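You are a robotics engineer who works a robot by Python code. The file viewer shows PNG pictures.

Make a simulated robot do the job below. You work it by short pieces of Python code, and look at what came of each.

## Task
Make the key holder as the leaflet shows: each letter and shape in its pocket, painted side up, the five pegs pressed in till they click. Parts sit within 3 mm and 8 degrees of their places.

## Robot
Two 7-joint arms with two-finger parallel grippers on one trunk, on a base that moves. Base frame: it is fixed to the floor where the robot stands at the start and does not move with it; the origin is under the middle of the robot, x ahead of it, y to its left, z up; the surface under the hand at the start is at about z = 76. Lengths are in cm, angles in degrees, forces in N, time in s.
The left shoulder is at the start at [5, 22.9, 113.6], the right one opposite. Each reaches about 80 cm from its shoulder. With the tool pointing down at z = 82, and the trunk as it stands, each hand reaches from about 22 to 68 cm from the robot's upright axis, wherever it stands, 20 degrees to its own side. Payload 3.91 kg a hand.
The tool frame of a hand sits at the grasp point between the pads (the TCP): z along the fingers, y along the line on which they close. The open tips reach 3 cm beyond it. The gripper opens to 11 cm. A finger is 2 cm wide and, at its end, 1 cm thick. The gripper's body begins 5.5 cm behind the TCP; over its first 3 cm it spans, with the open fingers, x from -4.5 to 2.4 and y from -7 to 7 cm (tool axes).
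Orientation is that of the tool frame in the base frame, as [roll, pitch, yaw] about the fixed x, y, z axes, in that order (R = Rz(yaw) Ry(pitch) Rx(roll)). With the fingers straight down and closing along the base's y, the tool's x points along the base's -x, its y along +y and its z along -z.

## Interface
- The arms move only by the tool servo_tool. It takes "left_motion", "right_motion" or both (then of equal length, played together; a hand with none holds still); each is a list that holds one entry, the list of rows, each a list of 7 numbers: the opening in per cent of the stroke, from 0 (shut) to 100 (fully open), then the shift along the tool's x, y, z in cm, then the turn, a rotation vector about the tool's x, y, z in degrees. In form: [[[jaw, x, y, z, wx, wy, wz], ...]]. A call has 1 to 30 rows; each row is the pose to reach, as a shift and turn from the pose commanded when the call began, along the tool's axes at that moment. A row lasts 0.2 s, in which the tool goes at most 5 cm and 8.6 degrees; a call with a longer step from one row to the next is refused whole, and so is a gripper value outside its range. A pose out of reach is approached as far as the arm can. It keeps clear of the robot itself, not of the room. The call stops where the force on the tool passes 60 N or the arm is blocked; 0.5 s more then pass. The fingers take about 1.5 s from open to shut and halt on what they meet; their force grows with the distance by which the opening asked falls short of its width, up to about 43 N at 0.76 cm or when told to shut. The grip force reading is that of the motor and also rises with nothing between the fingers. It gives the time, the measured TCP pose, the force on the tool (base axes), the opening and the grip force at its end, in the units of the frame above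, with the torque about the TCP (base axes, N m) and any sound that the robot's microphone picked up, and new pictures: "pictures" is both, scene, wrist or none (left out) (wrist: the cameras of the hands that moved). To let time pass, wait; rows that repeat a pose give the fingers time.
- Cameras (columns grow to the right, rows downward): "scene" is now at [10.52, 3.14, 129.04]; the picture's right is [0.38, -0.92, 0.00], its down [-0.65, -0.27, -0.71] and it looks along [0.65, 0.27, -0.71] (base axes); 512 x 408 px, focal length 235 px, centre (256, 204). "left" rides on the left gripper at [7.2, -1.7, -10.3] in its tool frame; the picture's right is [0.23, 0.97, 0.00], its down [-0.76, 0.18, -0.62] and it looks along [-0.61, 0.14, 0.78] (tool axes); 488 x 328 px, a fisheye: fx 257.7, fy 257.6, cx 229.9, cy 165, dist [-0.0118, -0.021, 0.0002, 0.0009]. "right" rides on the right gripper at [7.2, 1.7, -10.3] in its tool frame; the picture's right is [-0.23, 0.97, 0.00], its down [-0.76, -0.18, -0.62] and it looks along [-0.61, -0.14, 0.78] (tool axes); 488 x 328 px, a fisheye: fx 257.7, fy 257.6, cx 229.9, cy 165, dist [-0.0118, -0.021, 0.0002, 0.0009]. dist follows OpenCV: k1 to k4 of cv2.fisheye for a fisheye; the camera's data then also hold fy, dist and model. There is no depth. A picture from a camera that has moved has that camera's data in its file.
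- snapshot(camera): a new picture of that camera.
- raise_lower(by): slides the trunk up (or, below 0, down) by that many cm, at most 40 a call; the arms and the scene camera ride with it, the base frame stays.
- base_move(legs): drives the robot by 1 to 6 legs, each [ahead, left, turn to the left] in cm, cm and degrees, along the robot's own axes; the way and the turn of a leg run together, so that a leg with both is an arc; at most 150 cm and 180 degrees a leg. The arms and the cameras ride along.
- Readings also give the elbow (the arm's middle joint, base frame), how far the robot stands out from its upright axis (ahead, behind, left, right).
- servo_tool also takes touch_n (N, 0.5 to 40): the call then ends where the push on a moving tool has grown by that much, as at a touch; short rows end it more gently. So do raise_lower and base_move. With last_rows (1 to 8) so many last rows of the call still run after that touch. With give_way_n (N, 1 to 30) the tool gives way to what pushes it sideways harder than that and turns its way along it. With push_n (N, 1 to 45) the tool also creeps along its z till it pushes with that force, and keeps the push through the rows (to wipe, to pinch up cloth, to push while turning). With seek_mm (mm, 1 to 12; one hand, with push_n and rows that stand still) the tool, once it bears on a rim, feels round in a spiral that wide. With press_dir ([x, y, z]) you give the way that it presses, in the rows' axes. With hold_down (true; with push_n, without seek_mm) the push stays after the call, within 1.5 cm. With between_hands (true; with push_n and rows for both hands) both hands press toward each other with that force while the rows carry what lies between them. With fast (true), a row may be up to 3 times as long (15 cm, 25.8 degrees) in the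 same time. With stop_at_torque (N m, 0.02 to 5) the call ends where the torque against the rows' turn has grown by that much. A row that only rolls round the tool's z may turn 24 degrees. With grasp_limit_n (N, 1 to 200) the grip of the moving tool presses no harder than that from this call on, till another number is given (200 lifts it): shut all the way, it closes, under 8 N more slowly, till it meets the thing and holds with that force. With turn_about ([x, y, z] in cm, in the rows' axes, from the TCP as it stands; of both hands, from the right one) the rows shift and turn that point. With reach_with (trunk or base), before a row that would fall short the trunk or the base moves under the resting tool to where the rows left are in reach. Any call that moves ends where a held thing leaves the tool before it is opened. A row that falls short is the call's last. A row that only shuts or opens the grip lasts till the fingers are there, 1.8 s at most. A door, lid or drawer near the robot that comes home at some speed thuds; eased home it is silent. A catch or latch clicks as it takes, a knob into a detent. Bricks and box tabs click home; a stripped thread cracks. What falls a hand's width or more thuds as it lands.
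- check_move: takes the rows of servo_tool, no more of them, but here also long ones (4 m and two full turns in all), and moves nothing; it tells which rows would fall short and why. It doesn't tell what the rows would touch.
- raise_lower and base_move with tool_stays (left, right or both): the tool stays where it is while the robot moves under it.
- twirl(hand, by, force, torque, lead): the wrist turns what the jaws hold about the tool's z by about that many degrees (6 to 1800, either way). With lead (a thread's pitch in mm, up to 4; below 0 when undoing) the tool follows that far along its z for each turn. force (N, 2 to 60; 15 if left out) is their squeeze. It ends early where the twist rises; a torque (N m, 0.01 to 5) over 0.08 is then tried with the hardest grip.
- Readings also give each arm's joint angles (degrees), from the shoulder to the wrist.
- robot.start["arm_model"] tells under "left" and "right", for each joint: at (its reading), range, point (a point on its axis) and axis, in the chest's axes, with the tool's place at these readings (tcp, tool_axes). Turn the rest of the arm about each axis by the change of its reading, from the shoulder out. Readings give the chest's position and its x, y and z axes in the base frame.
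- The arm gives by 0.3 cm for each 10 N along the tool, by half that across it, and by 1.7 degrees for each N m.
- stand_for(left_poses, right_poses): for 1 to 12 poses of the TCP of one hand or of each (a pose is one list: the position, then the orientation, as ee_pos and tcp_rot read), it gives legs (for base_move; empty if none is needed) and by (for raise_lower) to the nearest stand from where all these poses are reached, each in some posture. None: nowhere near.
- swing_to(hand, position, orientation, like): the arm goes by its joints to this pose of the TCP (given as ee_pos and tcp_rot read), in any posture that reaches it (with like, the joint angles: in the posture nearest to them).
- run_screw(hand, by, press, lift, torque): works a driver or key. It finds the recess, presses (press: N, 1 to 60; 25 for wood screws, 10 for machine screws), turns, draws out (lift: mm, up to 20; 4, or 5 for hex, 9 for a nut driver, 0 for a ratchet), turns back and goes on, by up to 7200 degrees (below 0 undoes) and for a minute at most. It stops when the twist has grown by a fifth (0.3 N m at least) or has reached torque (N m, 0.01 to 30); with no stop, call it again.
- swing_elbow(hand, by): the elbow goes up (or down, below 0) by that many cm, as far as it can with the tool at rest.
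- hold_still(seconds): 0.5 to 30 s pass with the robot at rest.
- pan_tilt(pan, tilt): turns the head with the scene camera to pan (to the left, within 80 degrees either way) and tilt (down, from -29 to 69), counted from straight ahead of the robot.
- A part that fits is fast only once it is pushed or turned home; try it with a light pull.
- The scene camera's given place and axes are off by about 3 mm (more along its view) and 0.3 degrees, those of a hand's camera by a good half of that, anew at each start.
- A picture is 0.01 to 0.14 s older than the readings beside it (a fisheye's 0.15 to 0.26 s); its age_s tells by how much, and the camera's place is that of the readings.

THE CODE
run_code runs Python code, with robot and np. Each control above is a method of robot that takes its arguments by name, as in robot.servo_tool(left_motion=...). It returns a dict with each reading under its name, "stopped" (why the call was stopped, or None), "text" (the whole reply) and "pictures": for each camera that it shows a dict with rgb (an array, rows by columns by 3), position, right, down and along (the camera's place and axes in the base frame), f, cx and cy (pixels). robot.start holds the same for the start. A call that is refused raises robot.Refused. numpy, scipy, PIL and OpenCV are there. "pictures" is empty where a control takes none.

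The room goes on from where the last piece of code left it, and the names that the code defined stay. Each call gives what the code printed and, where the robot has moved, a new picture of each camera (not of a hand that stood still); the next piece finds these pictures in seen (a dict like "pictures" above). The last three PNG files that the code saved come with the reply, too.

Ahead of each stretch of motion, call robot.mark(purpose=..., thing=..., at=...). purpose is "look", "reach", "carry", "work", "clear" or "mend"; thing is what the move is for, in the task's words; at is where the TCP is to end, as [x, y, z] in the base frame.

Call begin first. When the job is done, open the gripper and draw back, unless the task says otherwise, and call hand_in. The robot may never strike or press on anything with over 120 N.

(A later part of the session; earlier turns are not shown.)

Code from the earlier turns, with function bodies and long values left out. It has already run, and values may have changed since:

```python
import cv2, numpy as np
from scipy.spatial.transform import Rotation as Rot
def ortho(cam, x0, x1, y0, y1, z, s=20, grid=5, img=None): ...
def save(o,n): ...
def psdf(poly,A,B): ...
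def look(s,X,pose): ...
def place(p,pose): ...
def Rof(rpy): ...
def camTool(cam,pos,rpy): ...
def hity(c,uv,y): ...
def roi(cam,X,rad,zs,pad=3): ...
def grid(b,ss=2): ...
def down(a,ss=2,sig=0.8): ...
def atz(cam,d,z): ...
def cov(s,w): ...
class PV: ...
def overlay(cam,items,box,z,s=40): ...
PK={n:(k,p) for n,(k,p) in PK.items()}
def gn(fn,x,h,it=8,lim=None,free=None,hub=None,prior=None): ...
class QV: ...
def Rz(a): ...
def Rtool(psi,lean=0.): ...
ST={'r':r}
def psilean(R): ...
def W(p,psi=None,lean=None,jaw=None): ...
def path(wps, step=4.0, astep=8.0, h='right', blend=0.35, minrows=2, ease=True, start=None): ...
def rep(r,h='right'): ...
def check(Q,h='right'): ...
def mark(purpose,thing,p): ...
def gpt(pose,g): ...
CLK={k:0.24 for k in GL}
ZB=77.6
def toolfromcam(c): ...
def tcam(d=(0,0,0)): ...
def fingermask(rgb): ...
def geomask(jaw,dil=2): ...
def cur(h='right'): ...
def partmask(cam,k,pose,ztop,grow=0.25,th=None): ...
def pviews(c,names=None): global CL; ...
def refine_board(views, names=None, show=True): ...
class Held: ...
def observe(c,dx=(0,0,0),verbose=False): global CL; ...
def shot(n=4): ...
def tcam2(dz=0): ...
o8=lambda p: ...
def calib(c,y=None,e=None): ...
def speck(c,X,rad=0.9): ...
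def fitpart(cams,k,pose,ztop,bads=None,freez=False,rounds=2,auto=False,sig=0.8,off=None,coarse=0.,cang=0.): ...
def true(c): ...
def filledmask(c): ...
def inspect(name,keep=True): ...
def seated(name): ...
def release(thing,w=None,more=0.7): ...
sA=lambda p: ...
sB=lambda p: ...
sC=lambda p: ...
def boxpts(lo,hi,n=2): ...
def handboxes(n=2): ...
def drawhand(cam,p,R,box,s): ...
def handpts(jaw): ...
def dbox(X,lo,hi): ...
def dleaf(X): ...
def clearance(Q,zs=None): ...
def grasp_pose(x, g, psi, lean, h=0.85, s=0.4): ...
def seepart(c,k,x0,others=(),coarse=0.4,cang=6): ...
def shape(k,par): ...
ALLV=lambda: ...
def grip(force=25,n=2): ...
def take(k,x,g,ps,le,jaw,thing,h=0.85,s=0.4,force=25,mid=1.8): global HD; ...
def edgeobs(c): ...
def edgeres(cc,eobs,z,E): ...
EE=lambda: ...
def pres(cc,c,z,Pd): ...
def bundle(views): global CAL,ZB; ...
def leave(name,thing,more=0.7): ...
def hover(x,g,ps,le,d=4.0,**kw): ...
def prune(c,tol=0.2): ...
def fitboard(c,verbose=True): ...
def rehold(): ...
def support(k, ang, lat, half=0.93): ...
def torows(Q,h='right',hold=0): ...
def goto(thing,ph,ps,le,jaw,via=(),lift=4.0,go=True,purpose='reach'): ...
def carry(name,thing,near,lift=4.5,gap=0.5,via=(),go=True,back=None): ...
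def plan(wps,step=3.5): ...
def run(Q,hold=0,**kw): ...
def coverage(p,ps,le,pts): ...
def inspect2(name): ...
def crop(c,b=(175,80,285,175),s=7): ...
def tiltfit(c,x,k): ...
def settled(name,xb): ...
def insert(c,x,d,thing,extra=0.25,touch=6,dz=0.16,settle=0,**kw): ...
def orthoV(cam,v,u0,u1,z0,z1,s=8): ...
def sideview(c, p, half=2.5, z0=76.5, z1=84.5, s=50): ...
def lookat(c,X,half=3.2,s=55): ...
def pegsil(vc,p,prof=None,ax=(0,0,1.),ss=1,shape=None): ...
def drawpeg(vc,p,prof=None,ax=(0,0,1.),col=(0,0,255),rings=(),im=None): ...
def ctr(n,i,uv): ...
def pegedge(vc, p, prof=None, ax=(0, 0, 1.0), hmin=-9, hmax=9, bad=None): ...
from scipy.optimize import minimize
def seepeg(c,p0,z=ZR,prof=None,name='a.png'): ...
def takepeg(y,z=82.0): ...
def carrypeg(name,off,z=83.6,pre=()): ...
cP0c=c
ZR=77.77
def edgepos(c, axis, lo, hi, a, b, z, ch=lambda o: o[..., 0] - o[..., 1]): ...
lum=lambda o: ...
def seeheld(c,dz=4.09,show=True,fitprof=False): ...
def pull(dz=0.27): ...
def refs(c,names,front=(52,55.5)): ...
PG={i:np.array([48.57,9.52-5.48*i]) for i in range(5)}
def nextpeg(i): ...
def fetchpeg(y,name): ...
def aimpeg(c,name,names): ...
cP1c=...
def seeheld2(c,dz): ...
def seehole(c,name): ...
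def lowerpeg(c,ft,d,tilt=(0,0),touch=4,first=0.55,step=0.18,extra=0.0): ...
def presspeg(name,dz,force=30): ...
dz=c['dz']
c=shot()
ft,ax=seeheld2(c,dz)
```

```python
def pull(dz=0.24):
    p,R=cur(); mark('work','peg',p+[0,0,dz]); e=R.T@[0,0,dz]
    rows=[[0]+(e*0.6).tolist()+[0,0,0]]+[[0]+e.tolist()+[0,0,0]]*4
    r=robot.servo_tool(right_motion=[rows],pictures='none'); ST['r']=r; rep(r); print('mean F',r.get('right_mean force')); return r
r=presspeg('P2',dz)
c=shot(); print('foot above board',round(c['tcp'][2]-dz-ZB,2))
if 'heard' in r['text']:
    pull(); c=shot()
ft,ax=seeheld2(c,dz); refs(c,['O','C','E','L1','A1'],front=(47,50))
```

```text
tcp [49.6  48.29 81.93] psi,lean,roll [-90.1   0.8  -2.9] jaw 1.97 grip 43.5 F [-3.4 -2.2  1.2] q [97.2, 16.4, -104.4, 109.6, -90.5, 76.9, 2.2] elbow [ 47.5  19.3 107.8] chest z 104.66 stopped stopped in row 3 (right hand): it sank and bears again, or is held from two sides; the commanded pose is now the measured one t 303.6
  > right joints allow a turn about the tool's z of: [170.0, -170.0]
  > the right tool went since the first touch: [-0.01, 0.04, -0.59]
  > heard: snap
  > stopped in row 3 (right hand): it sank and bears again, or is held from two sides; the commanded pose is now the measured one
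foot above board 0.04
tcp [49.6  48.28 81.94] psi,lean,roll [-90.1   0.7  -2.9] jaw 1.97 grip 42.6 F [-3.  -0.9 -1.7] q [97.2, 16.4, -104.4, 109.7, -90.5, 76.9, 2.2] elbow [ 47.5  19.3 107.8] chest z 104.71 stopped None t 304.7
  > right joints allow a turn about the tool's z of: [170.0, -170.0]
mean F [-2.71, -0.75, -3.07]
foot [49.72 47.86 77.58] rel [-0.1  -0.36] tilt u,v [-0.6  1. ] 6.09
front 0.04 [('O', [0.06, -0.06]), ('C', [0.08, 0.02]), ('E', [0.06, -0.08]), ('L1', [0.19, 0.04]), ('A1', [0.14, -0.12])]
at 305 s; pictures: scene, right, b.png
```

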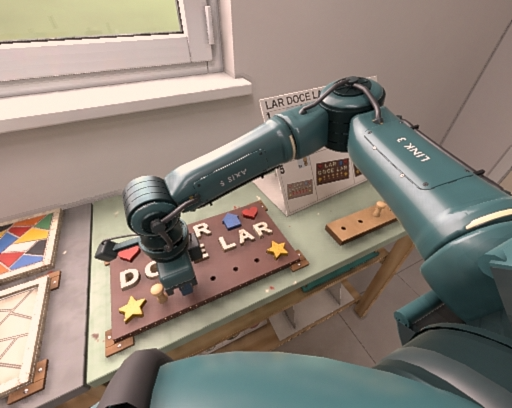

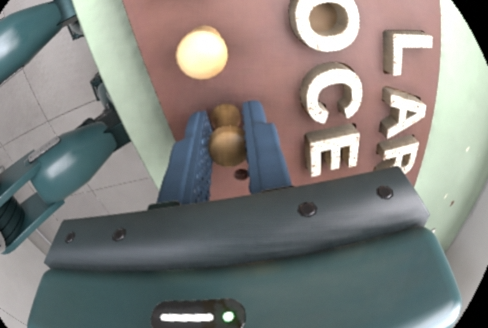

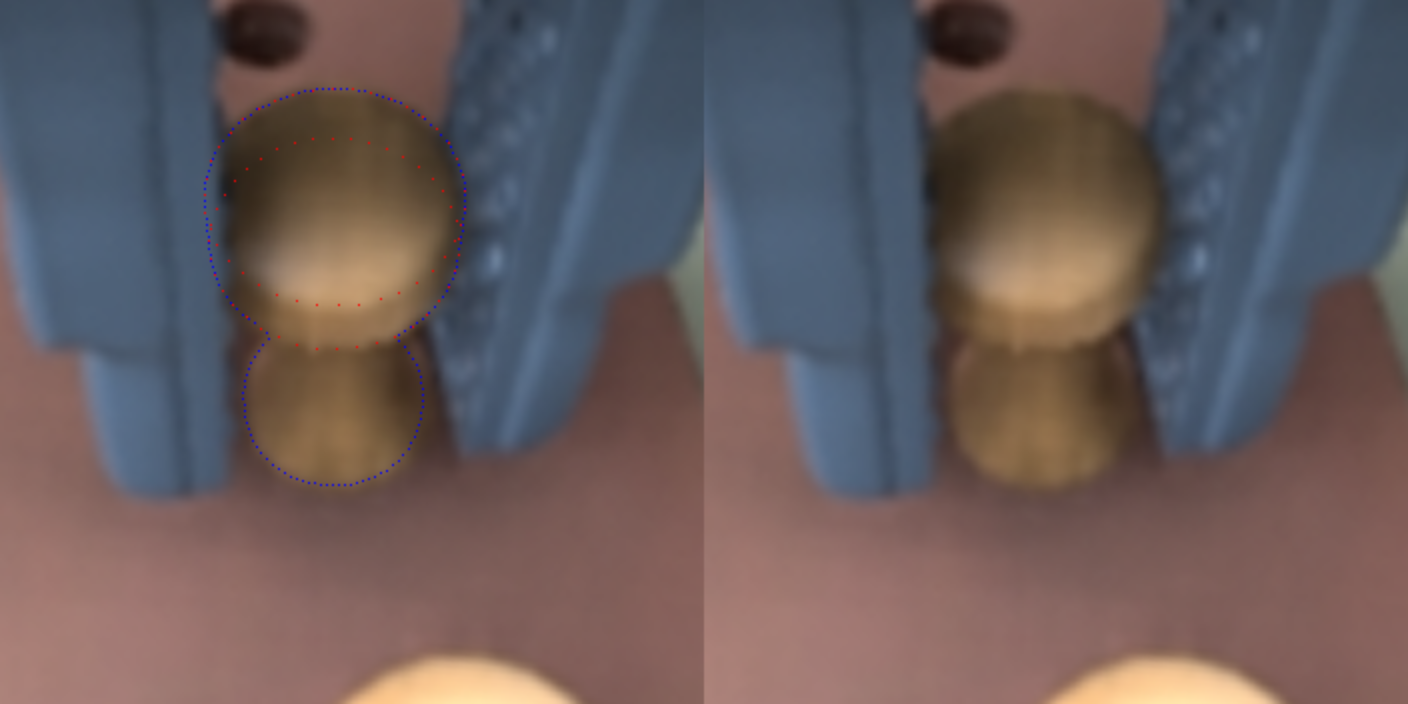

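```python
g_=cP1c['g']; a=edgepos(g_,'u',45,46.2,5.6,7,ZR); b=edgepos(g_,'u',51,52.2,5.6,7,ZR); print('last grip: rack middle',round((a+b)/2,2),'tcp',g_['tcp'].round(2))
if nextpeg(2):
    c=shot(); cP2=c; y=seepeg(c,PG[2])
    print('rack edges',edgepos(c,'u',45,46.2,PG[2][1]+1.5,PG[2][1]+4.5,ZR),edgepos(c,'u',51,52.2,PG[2][1]+1.5,PG[2][1]+4.5,ZR))
```

```text
last grip: rack middle 48.69 tcp [48.9   4.27 82.12]
tcp [49.71 48.4  81.93] psi,lean,roll [-90.1   0.8  -2.8] jaw 3.57 grip 0.1 F [ 0.   0.  -0.7] q [97.2, 16.4, -104.3, 109.4, -90.4, 77.0, 2.0] elbow [ 47.5  19.  108. ] chest z 104.71 stopped None t 305.7
  > right joints allow a turn about the tool's z of: [170.0, -170.0]
least room: wall,sill,leaflet(hand),leaflet(arm),pegs,reach [34.7 30.6 10.  19.4  1.4 19.3]
check: every row is in reach
14 {}
tcp [48.52 -1.58 85.61] psi,lean,roll [-90.   -0.2  -0.6] jaw 3.57 grip 0.1 F [ 0.4 -0.1  0.6] q [102.7, 91.1, -102.5, 100.9, -90.1, 89.8, -80.8] elbow [ 18.5  -4.5 104.2] chest z 104.58 stopped None t 309.2
  > right joints allow a turn about the tool's z of: [250.0, -90.0]
peg [48.53 -1.32] 5.78 el 66
rack edges 45.435213120269474 51.552410529172725
at 309 s; pictures: scene, right, a.png
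```

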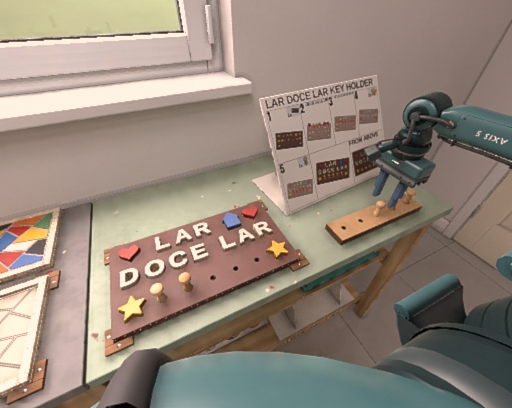

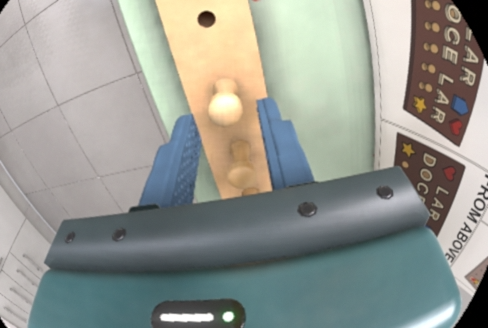

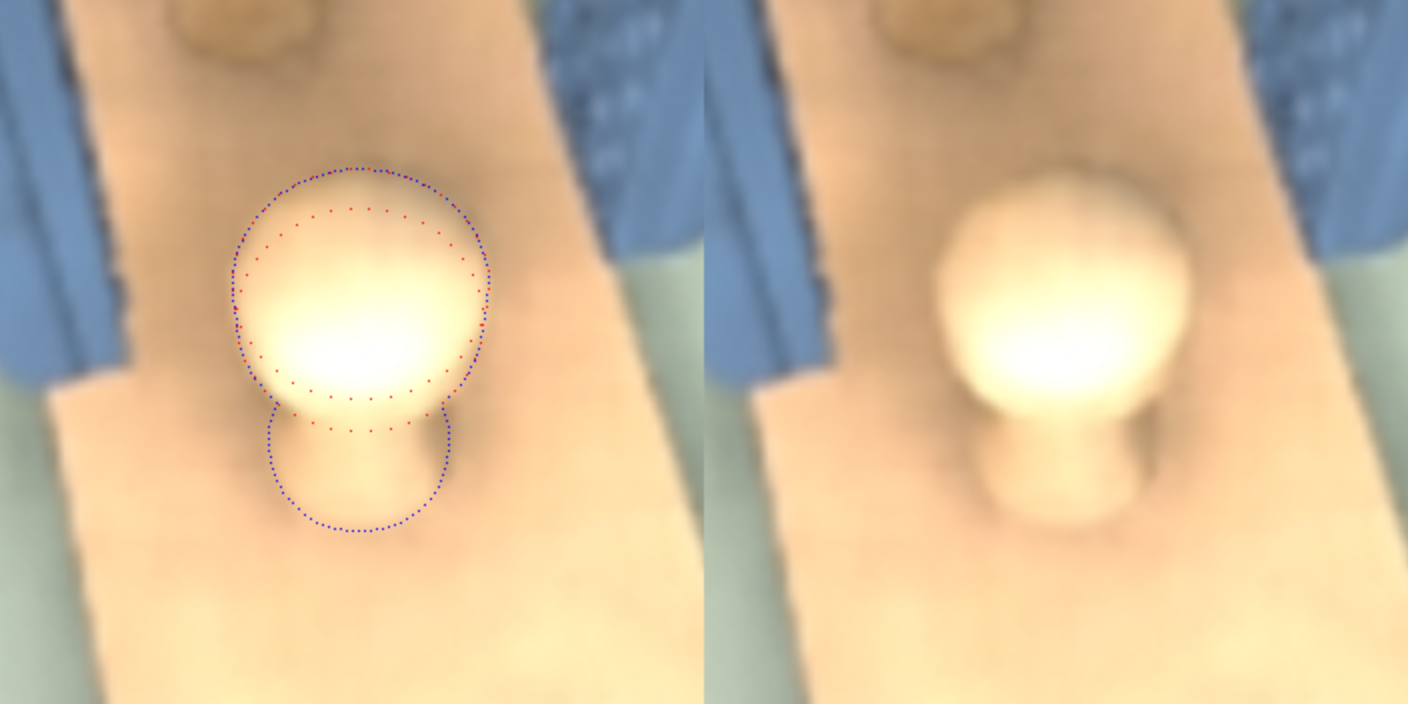

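```python
c=fetchpeg(np.array([48.53,-1.42]),'P3')
if c is not None:
    cP2c=c; dz=c['dz']; aimpeg(c,'P3',['C','E','A1','R1','L2']); ft,ax=seeheld2(c,dz); h=seehole(c,'P3'); print('to go',(h-ft[:2]).round(2))
```

```text
tcp [48.73 -1.47 81.93] psi,lean,roll [-89.9   0.1   0.1] jaw 3.57 grip 0.1 F [-0.2 -0.2  0.5] q [98.5, 90.3, -105.0, 100.6, -91.3, 83.8, -80.2] elbow [ 18.8  -5.  104.3] chest z 104.58 stopped None t 311.1
  > right joints allow a turn about the tool's z of: [250.0, -90.0]
tcp [48.73 -1.47 81.92] psi,lean,roll [-89.9   0.1   0.1] jaw 2.01 grip 43.2 F [0.6 0.5 0. ] q [98.5, 90.3, -105.0, 100.6, -91.3, 83.8, -80.2] elbow [ 18.8  -5.  104.3] chest z 104.58 stopped None t 312.1
  > right joints allow a turn about the tool's z of: [250.0, -90.0]
dz 4.15 rack width 6.031 jaw 2.01
check: every row is in reach
16
tcp [49.43 43.02 83.83] psi,lean,roll [-90.1  -0.1   0.1] jaw 2.0 grip 43.3 F [0.  0.5 0.6] q [98.5, 27.4, -103.0, 115.4, -86.9, 78.6, -3.8] elbow [ 45.3  13.7 108.7] chest z 104.89 stopped None t 316.0
  > right joints allow a turn about the tool's z of: [200.0, -160.0]
foot [49.5  43.01] rel [ 0.08 -0.02] 8.19 | with tilt [49.5  43.04 -0.06] 8.32
front 0.19 [('C', [0.18, 0.08]), ('E', [0.16, 0.03]), ('A1', [0.2, -0.02]), ('R1', [0.22, 0.08]), ('L2', [0.17, 0.04])]
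hole [49.62 42.85] raw to go [ 0.12 -0.16] foot above board 2.14
foot [49.54 43.03 79.69] rel [0.12 0.01] tilt u,v [-1.4 -1. ] 8.22
hole seen [49.77 42.96] off [0.15 0.11] 25.4
to go [ 0.23 -0.07]
at 316 s; pictures: scene, right, a.png, b.png
```

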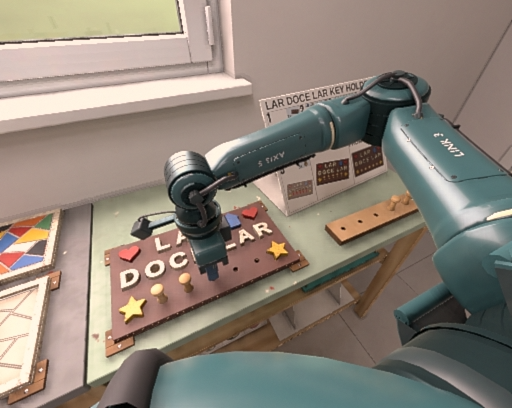

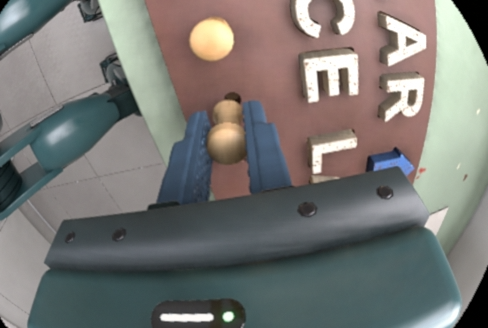

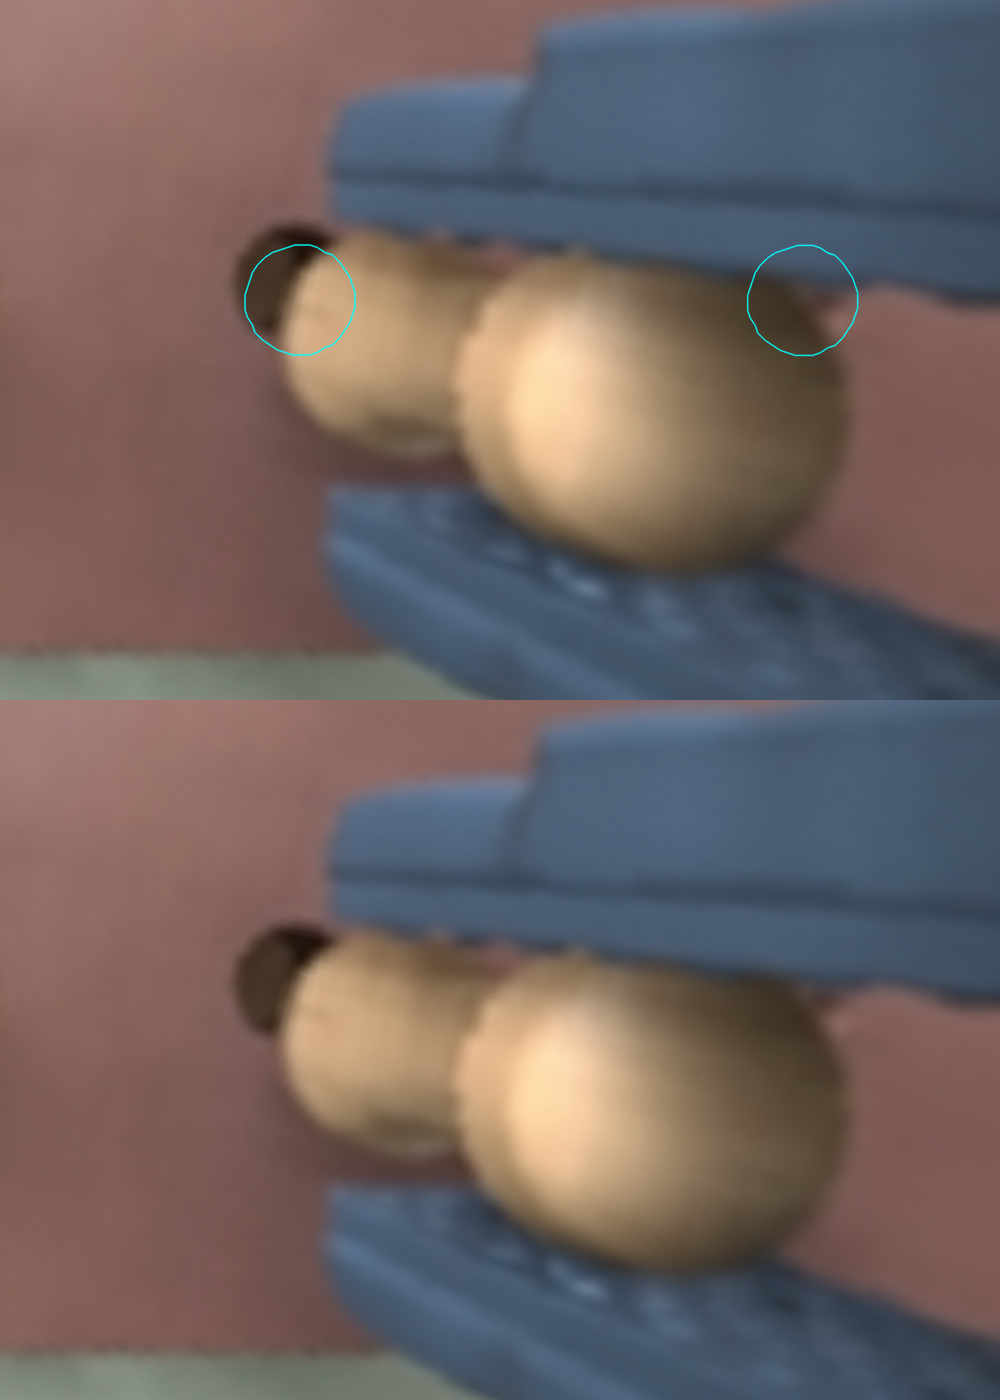

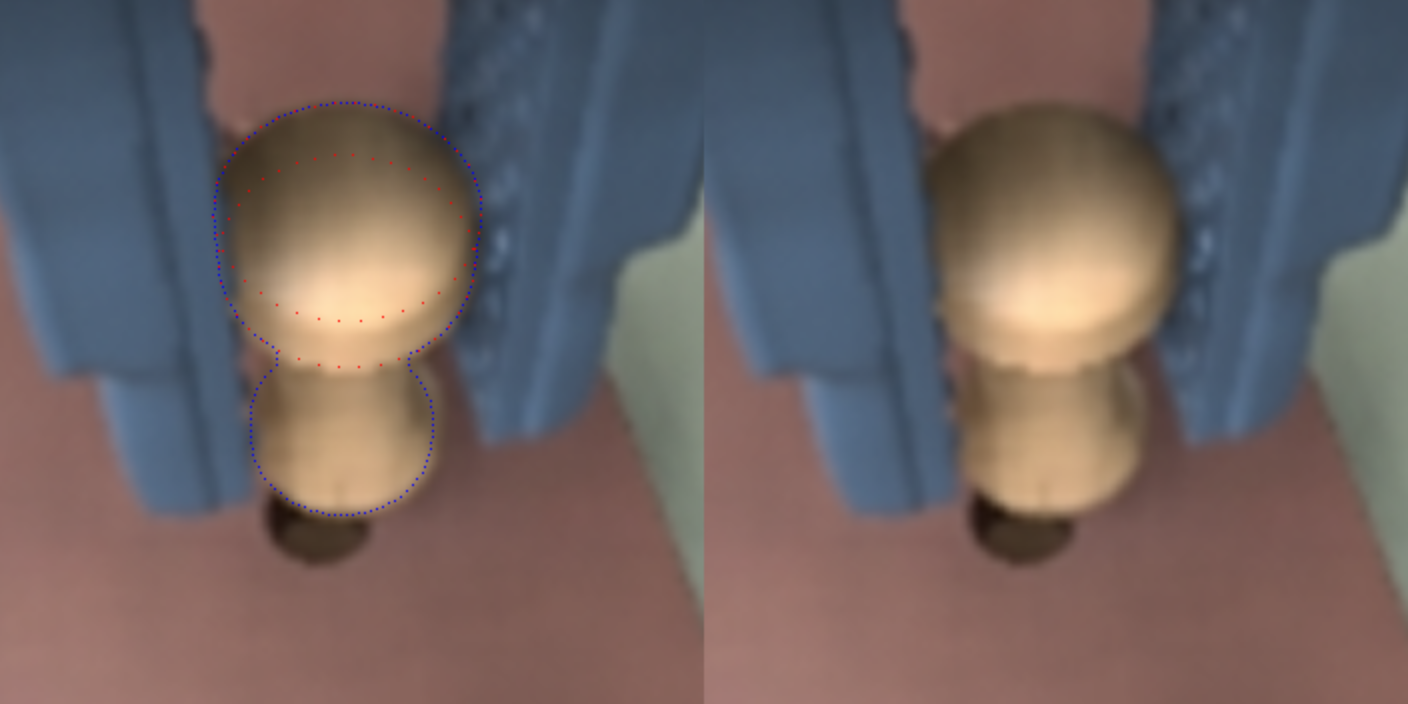

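```python
def finishpeg(name,c,ft,d,dz,tilt=(0,0)):
    r=lowerpeg(c,ft,d,tilt=tilt,first=0.8)
    p,R=cur(); hh=p[2]-dz-ZB; print('foot above board',round(hh,2))
    if not r['stopped'] or hh>1.4: return False
    r=presspeg(name,dz); print('foot above board',round(cur()[0][2]-dz-ZB,2))
    if 'heard' in r['text']: pull(0.27)
    c=shot(); seeheld2(c,dz); return 'heard' in r['text']
finishpeg('P3',c,ft,(0.23,-0.05),dz)
```

```text
tcp [49.73 42.84 82.42] psi,lean,roll [-90.   -0.1   0.2] jaw 2.0 grip 42.7 F [-1.6 -0.1 -0.8] q [97.1, 27.3, -103.9, 114.5, -88.4, 77.6, -4.3] elbow [ 45.4  13.7 107.8] chest z 104.88 stopped stopped in row 7 (right hand): the force on the tool changed by as much as was asked; the commanded pose now lies on the row's line, as far along as the tool got t 317.9
  > right joints allow a turn about the tool's z of: [180.0, -160.0]
  > stopped in row 7 (right hand): the force on the tool changed by as much as was asked; the commanded pose now lies on the row's line, as far along as the tool got
mean F None torque [0.05, 0.08, 0.0]
foot above board 0.73
tcp [49.66 42.95 81.69] psi,lean,roll [-90.3   0.3  -0.8] jaw 2.0 grip 42.8 F [-3.5 -0.1  1.1] q [96.3, 26.9, -104.6, 114.8, -90.6, 77.3, -3.0] elbow [ 45.9  14.  107.3] chest z 104.84 stopped stopped in row 3 (right hand): it sank and bears again, or is held from two sides; the commanded pose is now the measured one t 321.4
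  > right joints allow a turn about the tool's z of: [170.0, -160.0]
  > the right tool went since the first touch: [-0.02, 0.01, -0.62]
  > heard: snap
  > stopped in row 3 (right hand): it sank and bears again, or is held from two sides; the commanded pose is now the measured one
foot above board 0.0
tcp [49.6  42.96 81.74] psi,lean,roll [-90.3   0.5  -0.6] jaw 2.0 grip 43.1 F [-3.5 -0.4 -4.6] q [96.2, 26.8, -104.6, 114.7, -90.4, 77.4, -3.1] elbow [ 45.6  13.8 107.5] chest z 104.89 stopped None t 322.6
  > right joints allow a turn about the tool's z of: [170.0, -160.0]
mean F [-2.9, -1.05, -4.16]
foot [49.67 42.89 77.59] rel [ 0.03 -0.04] tilt u,v [-0.5  0.1] 6.96
at 323 s; pictures: scene, right, b.png
```

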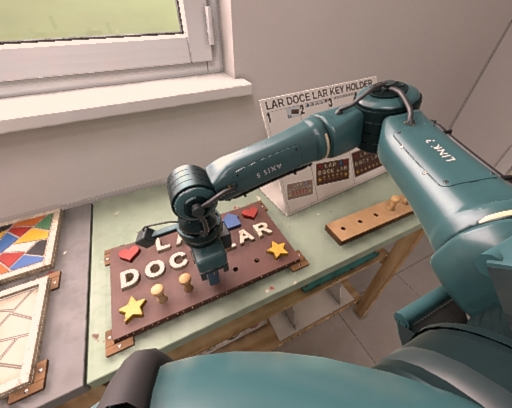

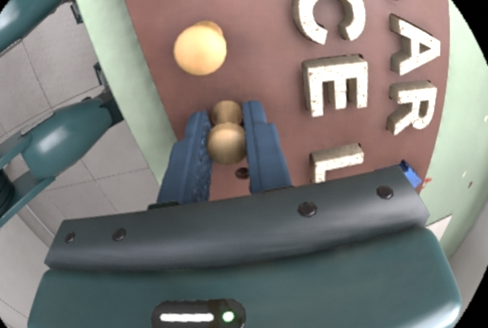

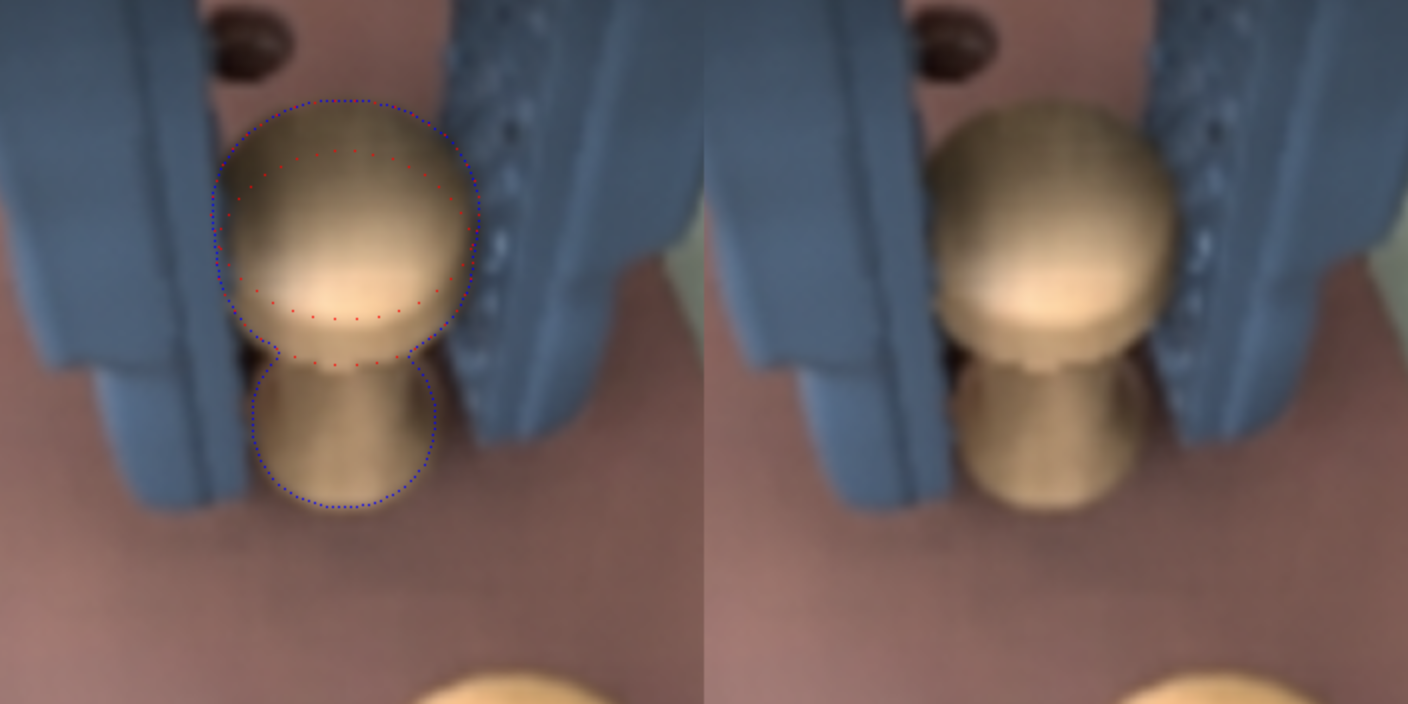

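```python
cP2h=shot()
if nextpeg(3):
    c=shot(); cP3=c; y=seepeg(c,PG[3])
    print('rack edges',edgepos(c,'u',45,46.2,PG[3][1]+1.5,PG[3][1]+4.5,ZR),edgepos(c,'u',51,52.2,PG[3][1]+1.5,PG[3][1]+4.5,ZR))
```

```text
tcp [49.61 42.95 81.75] psi,lean,roll [-90.3   0.5  -0.6] jaw 3.61 grip 0.0 F [0.4 0.3 0.3] q [96.2, 26.8, -104.6, 114.7, -90.4, 77.4, -3.1] elbow [ 45.8  13.9 107.5] chest z 104.89 stopped None t 324.0
  > right joints allow a turn about the tool's z of: [170.0, -160.0]
least room: wall,sill,leaflet(hand),leaflet(arm),pegs,reach [34.8 30.7  9.9 19.3  1.3 15.4]
check: every row is in reach
14 {}
tcp [48.83 -6.83 85.66] psi,lean,roll [-89.7   0.   -0.1] jaw 3.61 grip 0.2 F [-0.5  0.7  0. ] q [97.9, 90.6, -98.4, 90.6, -90.2, 89.3, -90.9] elbow [ 19.   -4.9 104.9] chest z 104.97 stopped None t 327.5
  > right joints allow a turn about the tool's z of: [260.0, -80.0]
peg [48.61 -6.78] 5.76 el 65
rack edges 45.627390149827676 51.653590676636895
at 328 s; pictures: scene, right, a.png
```

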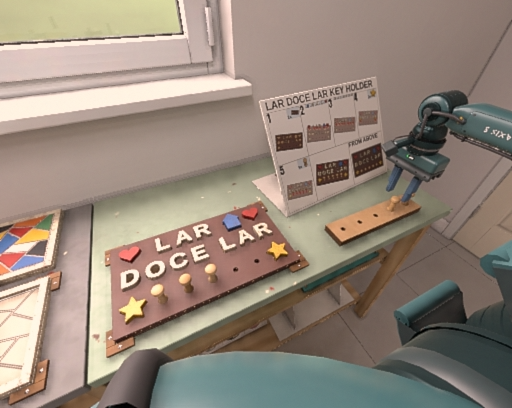

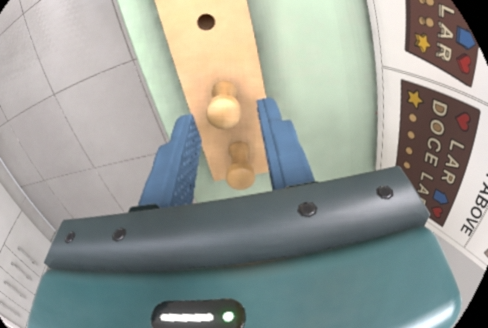

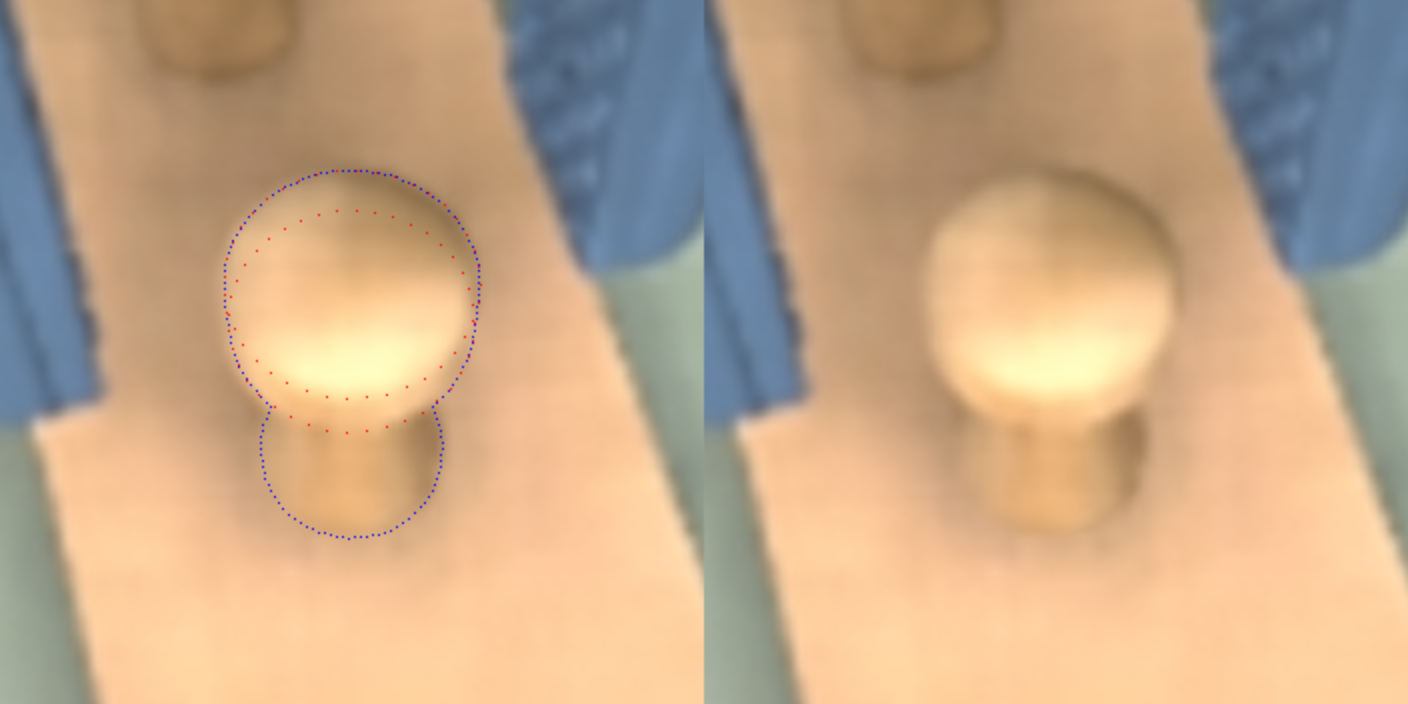

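```python
c=fetchpeg(np.array([48.63,-6.82]),'P4')
if c is not None:
    cP3c=c; dz=c['dz']; aimpeg(c,'P4',['E','R1','L2','A2','Ho']); ft,ax=seeheld2(c,dz); h=seehole(c,'P4'); print('to go',(h-ft[:2]).round(2))
```

```text
tcp [48.65 -7.01 82.04] psi,lean,roll [-90.2  -0.1   0.2] jaw 3.61 grip 0.1 F [ 0.6  1.2 -0.3] q [93.8, 90.1, -100.9, 89.8, -89.9, 83.2, -90.7] elbow [ 18.7  -4.5 104.9] chest z 104.97 stopped None t 329.3
  > right joints allow a turn about the tool's z of: [260.0, -80.0]
tcp [48.62 -6.89 82.11] psi,lean,roll [-90.2   0.1  -0.1] jaw 1.98 grip 42.9 F [ 0.1 -0.2  0.1] q [93.8, 90.3, -100.8, 90.1, -90.1, 82.9, -90.6] elbow [ 18.8  -4.5 104.6] chest z 104.97 stopped None t 330.3
  > right joints allow a turn about the tool's z of: [260.0, -80.0]
dz 4.34 rack width 6.03 jaw 1.98
check: every row is in reach
16
tcp [49.19 37.99 83.66] psi,lean,roll [-90.3  -0.   -0. ] jaw 1.98 grip 43.0 F [-0.2  0.3 -0.3] q [93.0, 38.0, -98.0, 120.1, -91.1, 83.5, -8.4] elbow [ 42.7   8.6 106. ] chest z 104.99 stopped None t 334.2
  > right joints allow a turn about the tool's z of: [180.0, -160.0]
foot [49.23 38.  ] rel [0.03 0.  ] 7.03 | with tilt [49.23 38.03 -0.06] 7.11
front -0.05 [('E', [-0.05, 0.06]), ('R1', [0.02, 0.13]), ('L2', [-0.04, 0.1]), ('A2', [-0.02, 0.22]), ('Ho', [0.07, 0.18])]
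hole [49.62 37.82] raw to go [ 0.39 -0.18] foot above board 1.77
foot [49.23 38.03 79.31] rel [0.04 0.03] tilt u,v [-0.2 -1.1] 7.09
hole seen [49.57 38.  ] off [-0.05  0.18] 23.4
to go [ 0.33 -0.02]
at 334 s; pictures: scene, right, a.png, b.png
```

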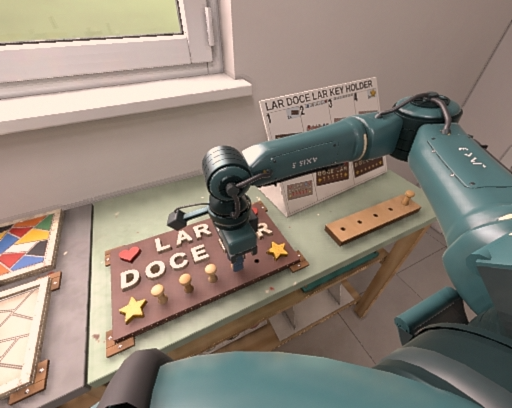

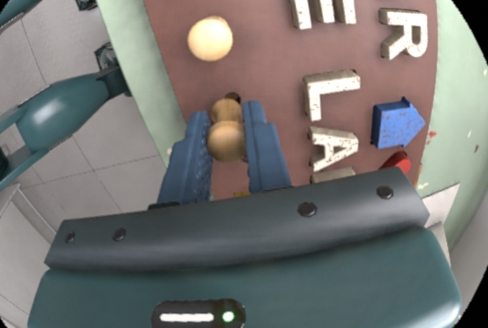

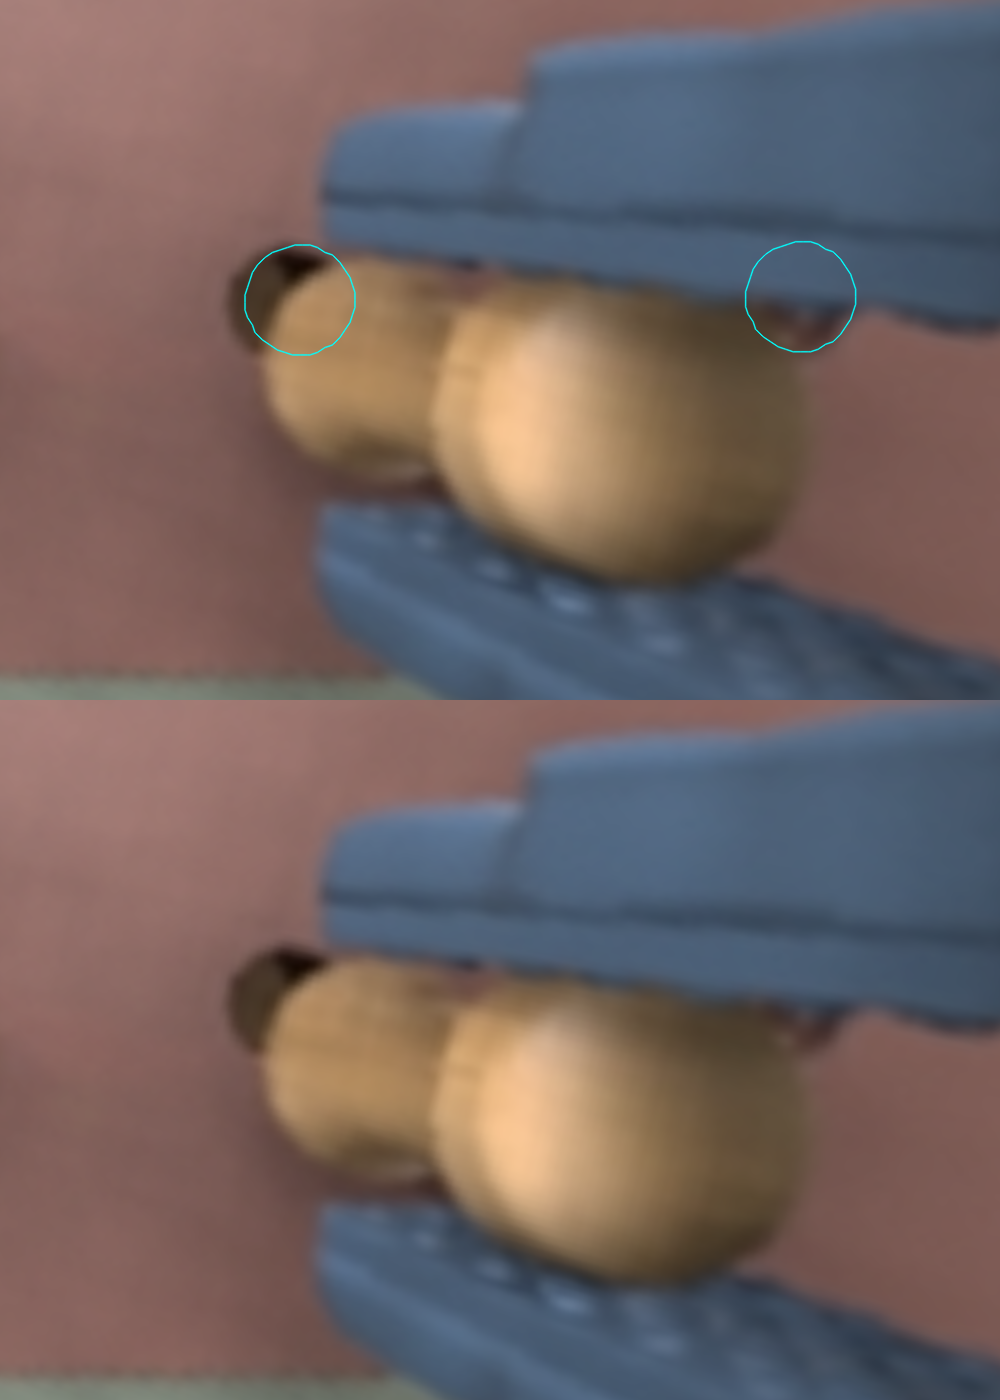

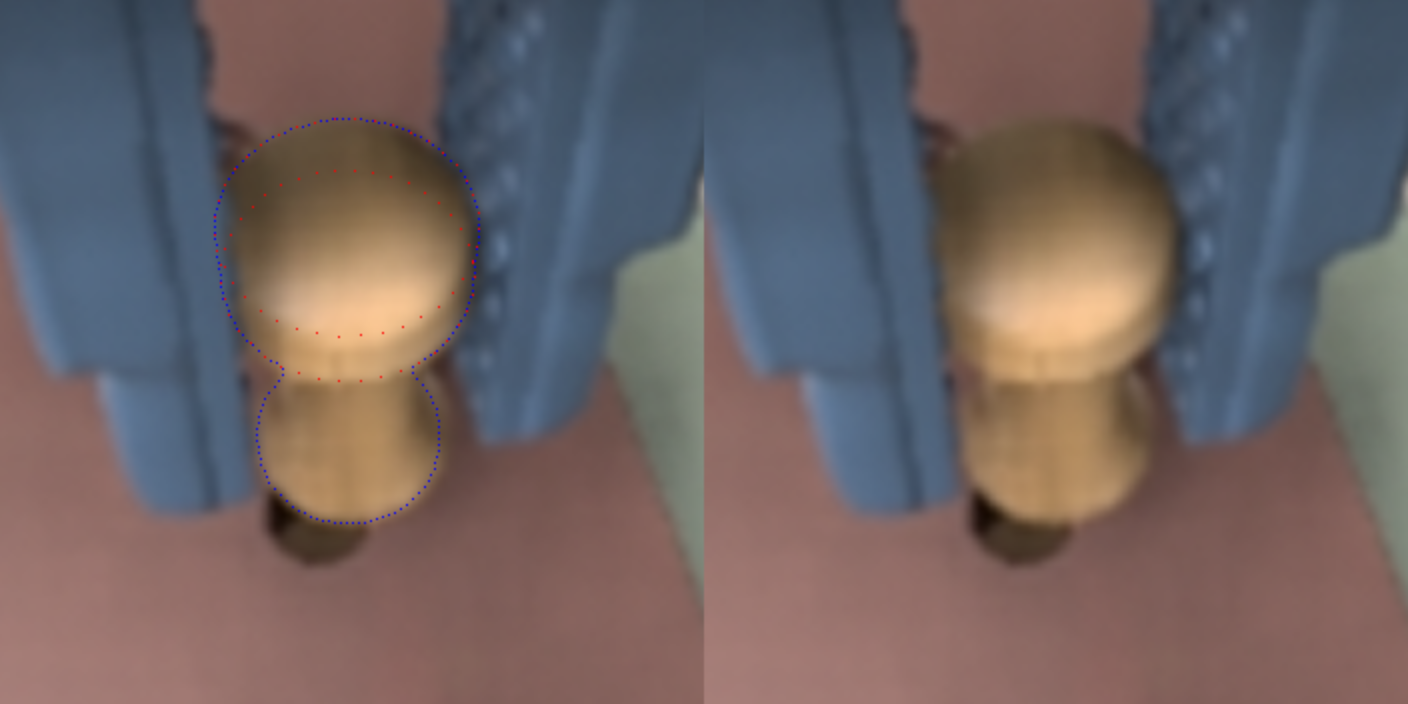

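```python
finishpeg('P4',c,ft,(0.30,-0.02),dz)
```

```text
tcp [49.75 37.84 82.6 ] psi,lean,roll [-90.2   0.1   0. ] jaw 1.98 grip 43.3 F [-1.8  0.3 -2.6] q [91.8, 37.9, -98.7, 119.0, -92.5, 82.7, -9.1] elbow [ 42.9   8.8 105.2] chest z 104.98 stopped stopped in row 7 (right hand): the force on the tool changed by as much as was asked; the commanded pose now lies on the row's line, as far along as the tool got t 336.2
  > right joints allow a turn about the tool's z of: [180.0, -160.0]
  > stopped in row 7 (right hand): the force on the tool changed by as much as was asked; the commanded pose now lies on the row's line, as far along as the tool got
mean F None torque [-0.02, 0.06, -0.01]
foot above board 0.72
tcp [49.71 37.7  81.93] psi,lean,roll [-89.8   0.4  -1.8] jaw 2.0 grip 42.5 F [-3.2  1.1  2.1] q [90.5, 38.2, -98.7, 119.9, -95.8, 82.7, -8.6] elbow [ 42.9   8.6 105.1] chest z 104.96 stopped stopped in row 3 (right hand): it sank and bears again, or is held from two sides; the commanded pose is now the measured one t 348.8
  > right joints allow a turn about the tool's z of: [180.0, -160.0]
  > the right tool went since the first touch: [0.1, -0.19, -0.5]
  > heard: snap
  > stopped in row 3 (right hand): it sank and bears again, or is held from two sides; the commanded pose is now the measured one
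foot above board 0.04
tcp [49.72 37.7  81.93] psi,lean,roll [-89.8   0.3  -1.7] jaw 2.0 grip 43.1 F [-1.7  2.7 -4.5] q [90.5, 38.2, -98.7, 120.0, -95.7, 82.7, -8.6] elbow [ 42.7   8.5 104.8] chest z 104.99 stopped None t 349.8
  > right joints allow a turn about the tool's z of: [180.0, -160.0]
mean F [-2.45, 1.54, -5.32]
foot [49.71 37.84 77.59] rel [-0.13  0.16] tilt u,v [ 1.1 -2.7] 6.7
at 350 s; pictures: scene, right, b.png
```

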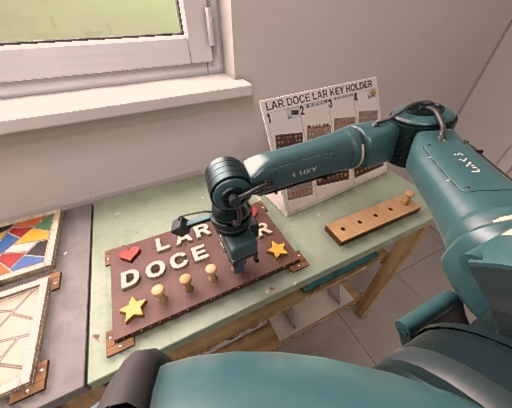

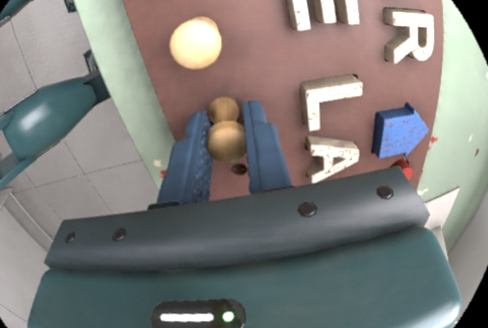

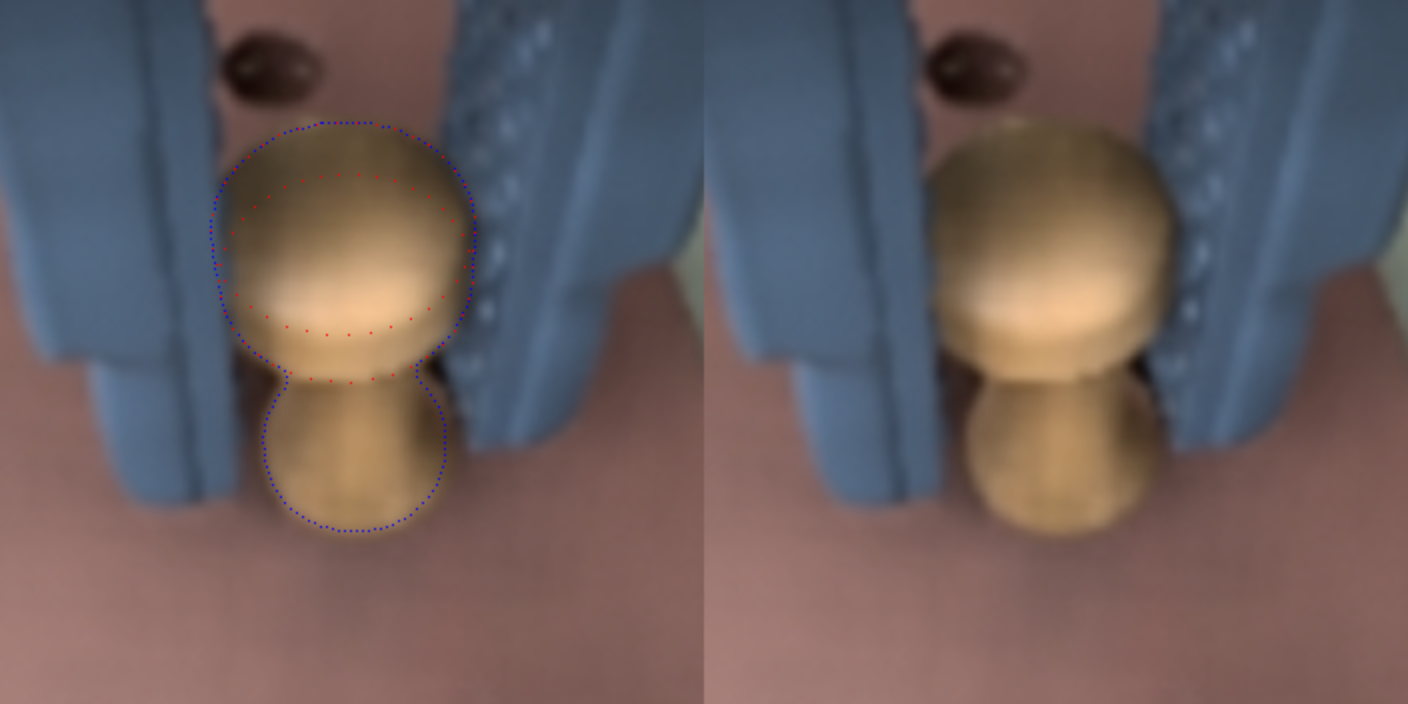

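```python
release('peg',w=3.6)
def seestanding(c,p0,z=ZB,freez=False,name='b.png'):
    v=lookat(c,np.r_[p0,z+2.1]); I=cv2.GaussianBlur(v['rgb'].astype(np.float32),(0,0),1.5)
    bad=cv2.dilate((I[...,2]>I[...,0]+4).astype(np.uint8),cv2.getStructuringElement(cv2.MORPH_ELLIPSE,(13,13)))>0
    mk=lambda y:(np.r_[y[:2],z],np.array([y[2],y[3],3.4]))
    f=lambda y:-pegedge(v,mk(y)[0],None,mk(y)[1],bad=bad)
    best=min([np.r_[p0+[a,b],0,0] for a in np.arange(-.3,.31,.075) for b in np.arange(-.3,.31,.075)],key=f)
    for _ in range(2):
        r=minimize(f,best,method='Nelder-Mead',options=dict(xatol=.005,fatol=.001,initial_simplex=best+np.vstack([np.zeros(4),np.eye(4)*.05]))); best=r.x
    ft,ax=mk(r.x); ax=ax/np.linalg.norm(ax); print('foot',ft.round(2),'tilt u,v',np.degrees(ax[:2]).round(1),round(-r.fun,2))
    im=np.hstack([drawpeg(v,ft,None,ax,rings=(5,4)),v['rgb']]); save(cv2.resize(im,None,fx=2,fy=2,interpolation=cv2.INTER_LINEAR),name)
    return ft,ax
c=shot(); cP3r=c; seestanding(c,PK['P4'][1][:2]); refs(c,['E','R1','L2','A2','Ho'],front=(37,40)); 
seestanding(c,PK['P3'][1][:2],name='a.png')
```

```text
tcp [49.7  37.7  81.94] psi,lean,roll [-89.8   0.4  -1.9] jaw 3.63 grip 0.0 F [-0.  -0.1  0.1] q [90.5, 38.2, -98.7, 120.1, -95.9, 82.7, -8.4] elbow [ 42.7   8.5 104.8] chest z 104.99 stopped None t 351.2
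  > right joints allow a turn about the tool's z of: [180.0, -160.0]
foot [49.7  37.81 77.54] tilt u,v [ 1.6 -2.7] 7.36
front 0.02 [('E', [0.03, 0.02]), ('R1', [0.12, 0.11]), ('L2', [0.05, 0.05]), ('A2', [0.11, 0.15]), ('Ho', [0.17, 0.15])]
foot [49.66 42.95 77.54] tilt u,v [ 0.1 -0.3] 12.96
at 351 s; pictures: scene, right, b.png, a.png
```

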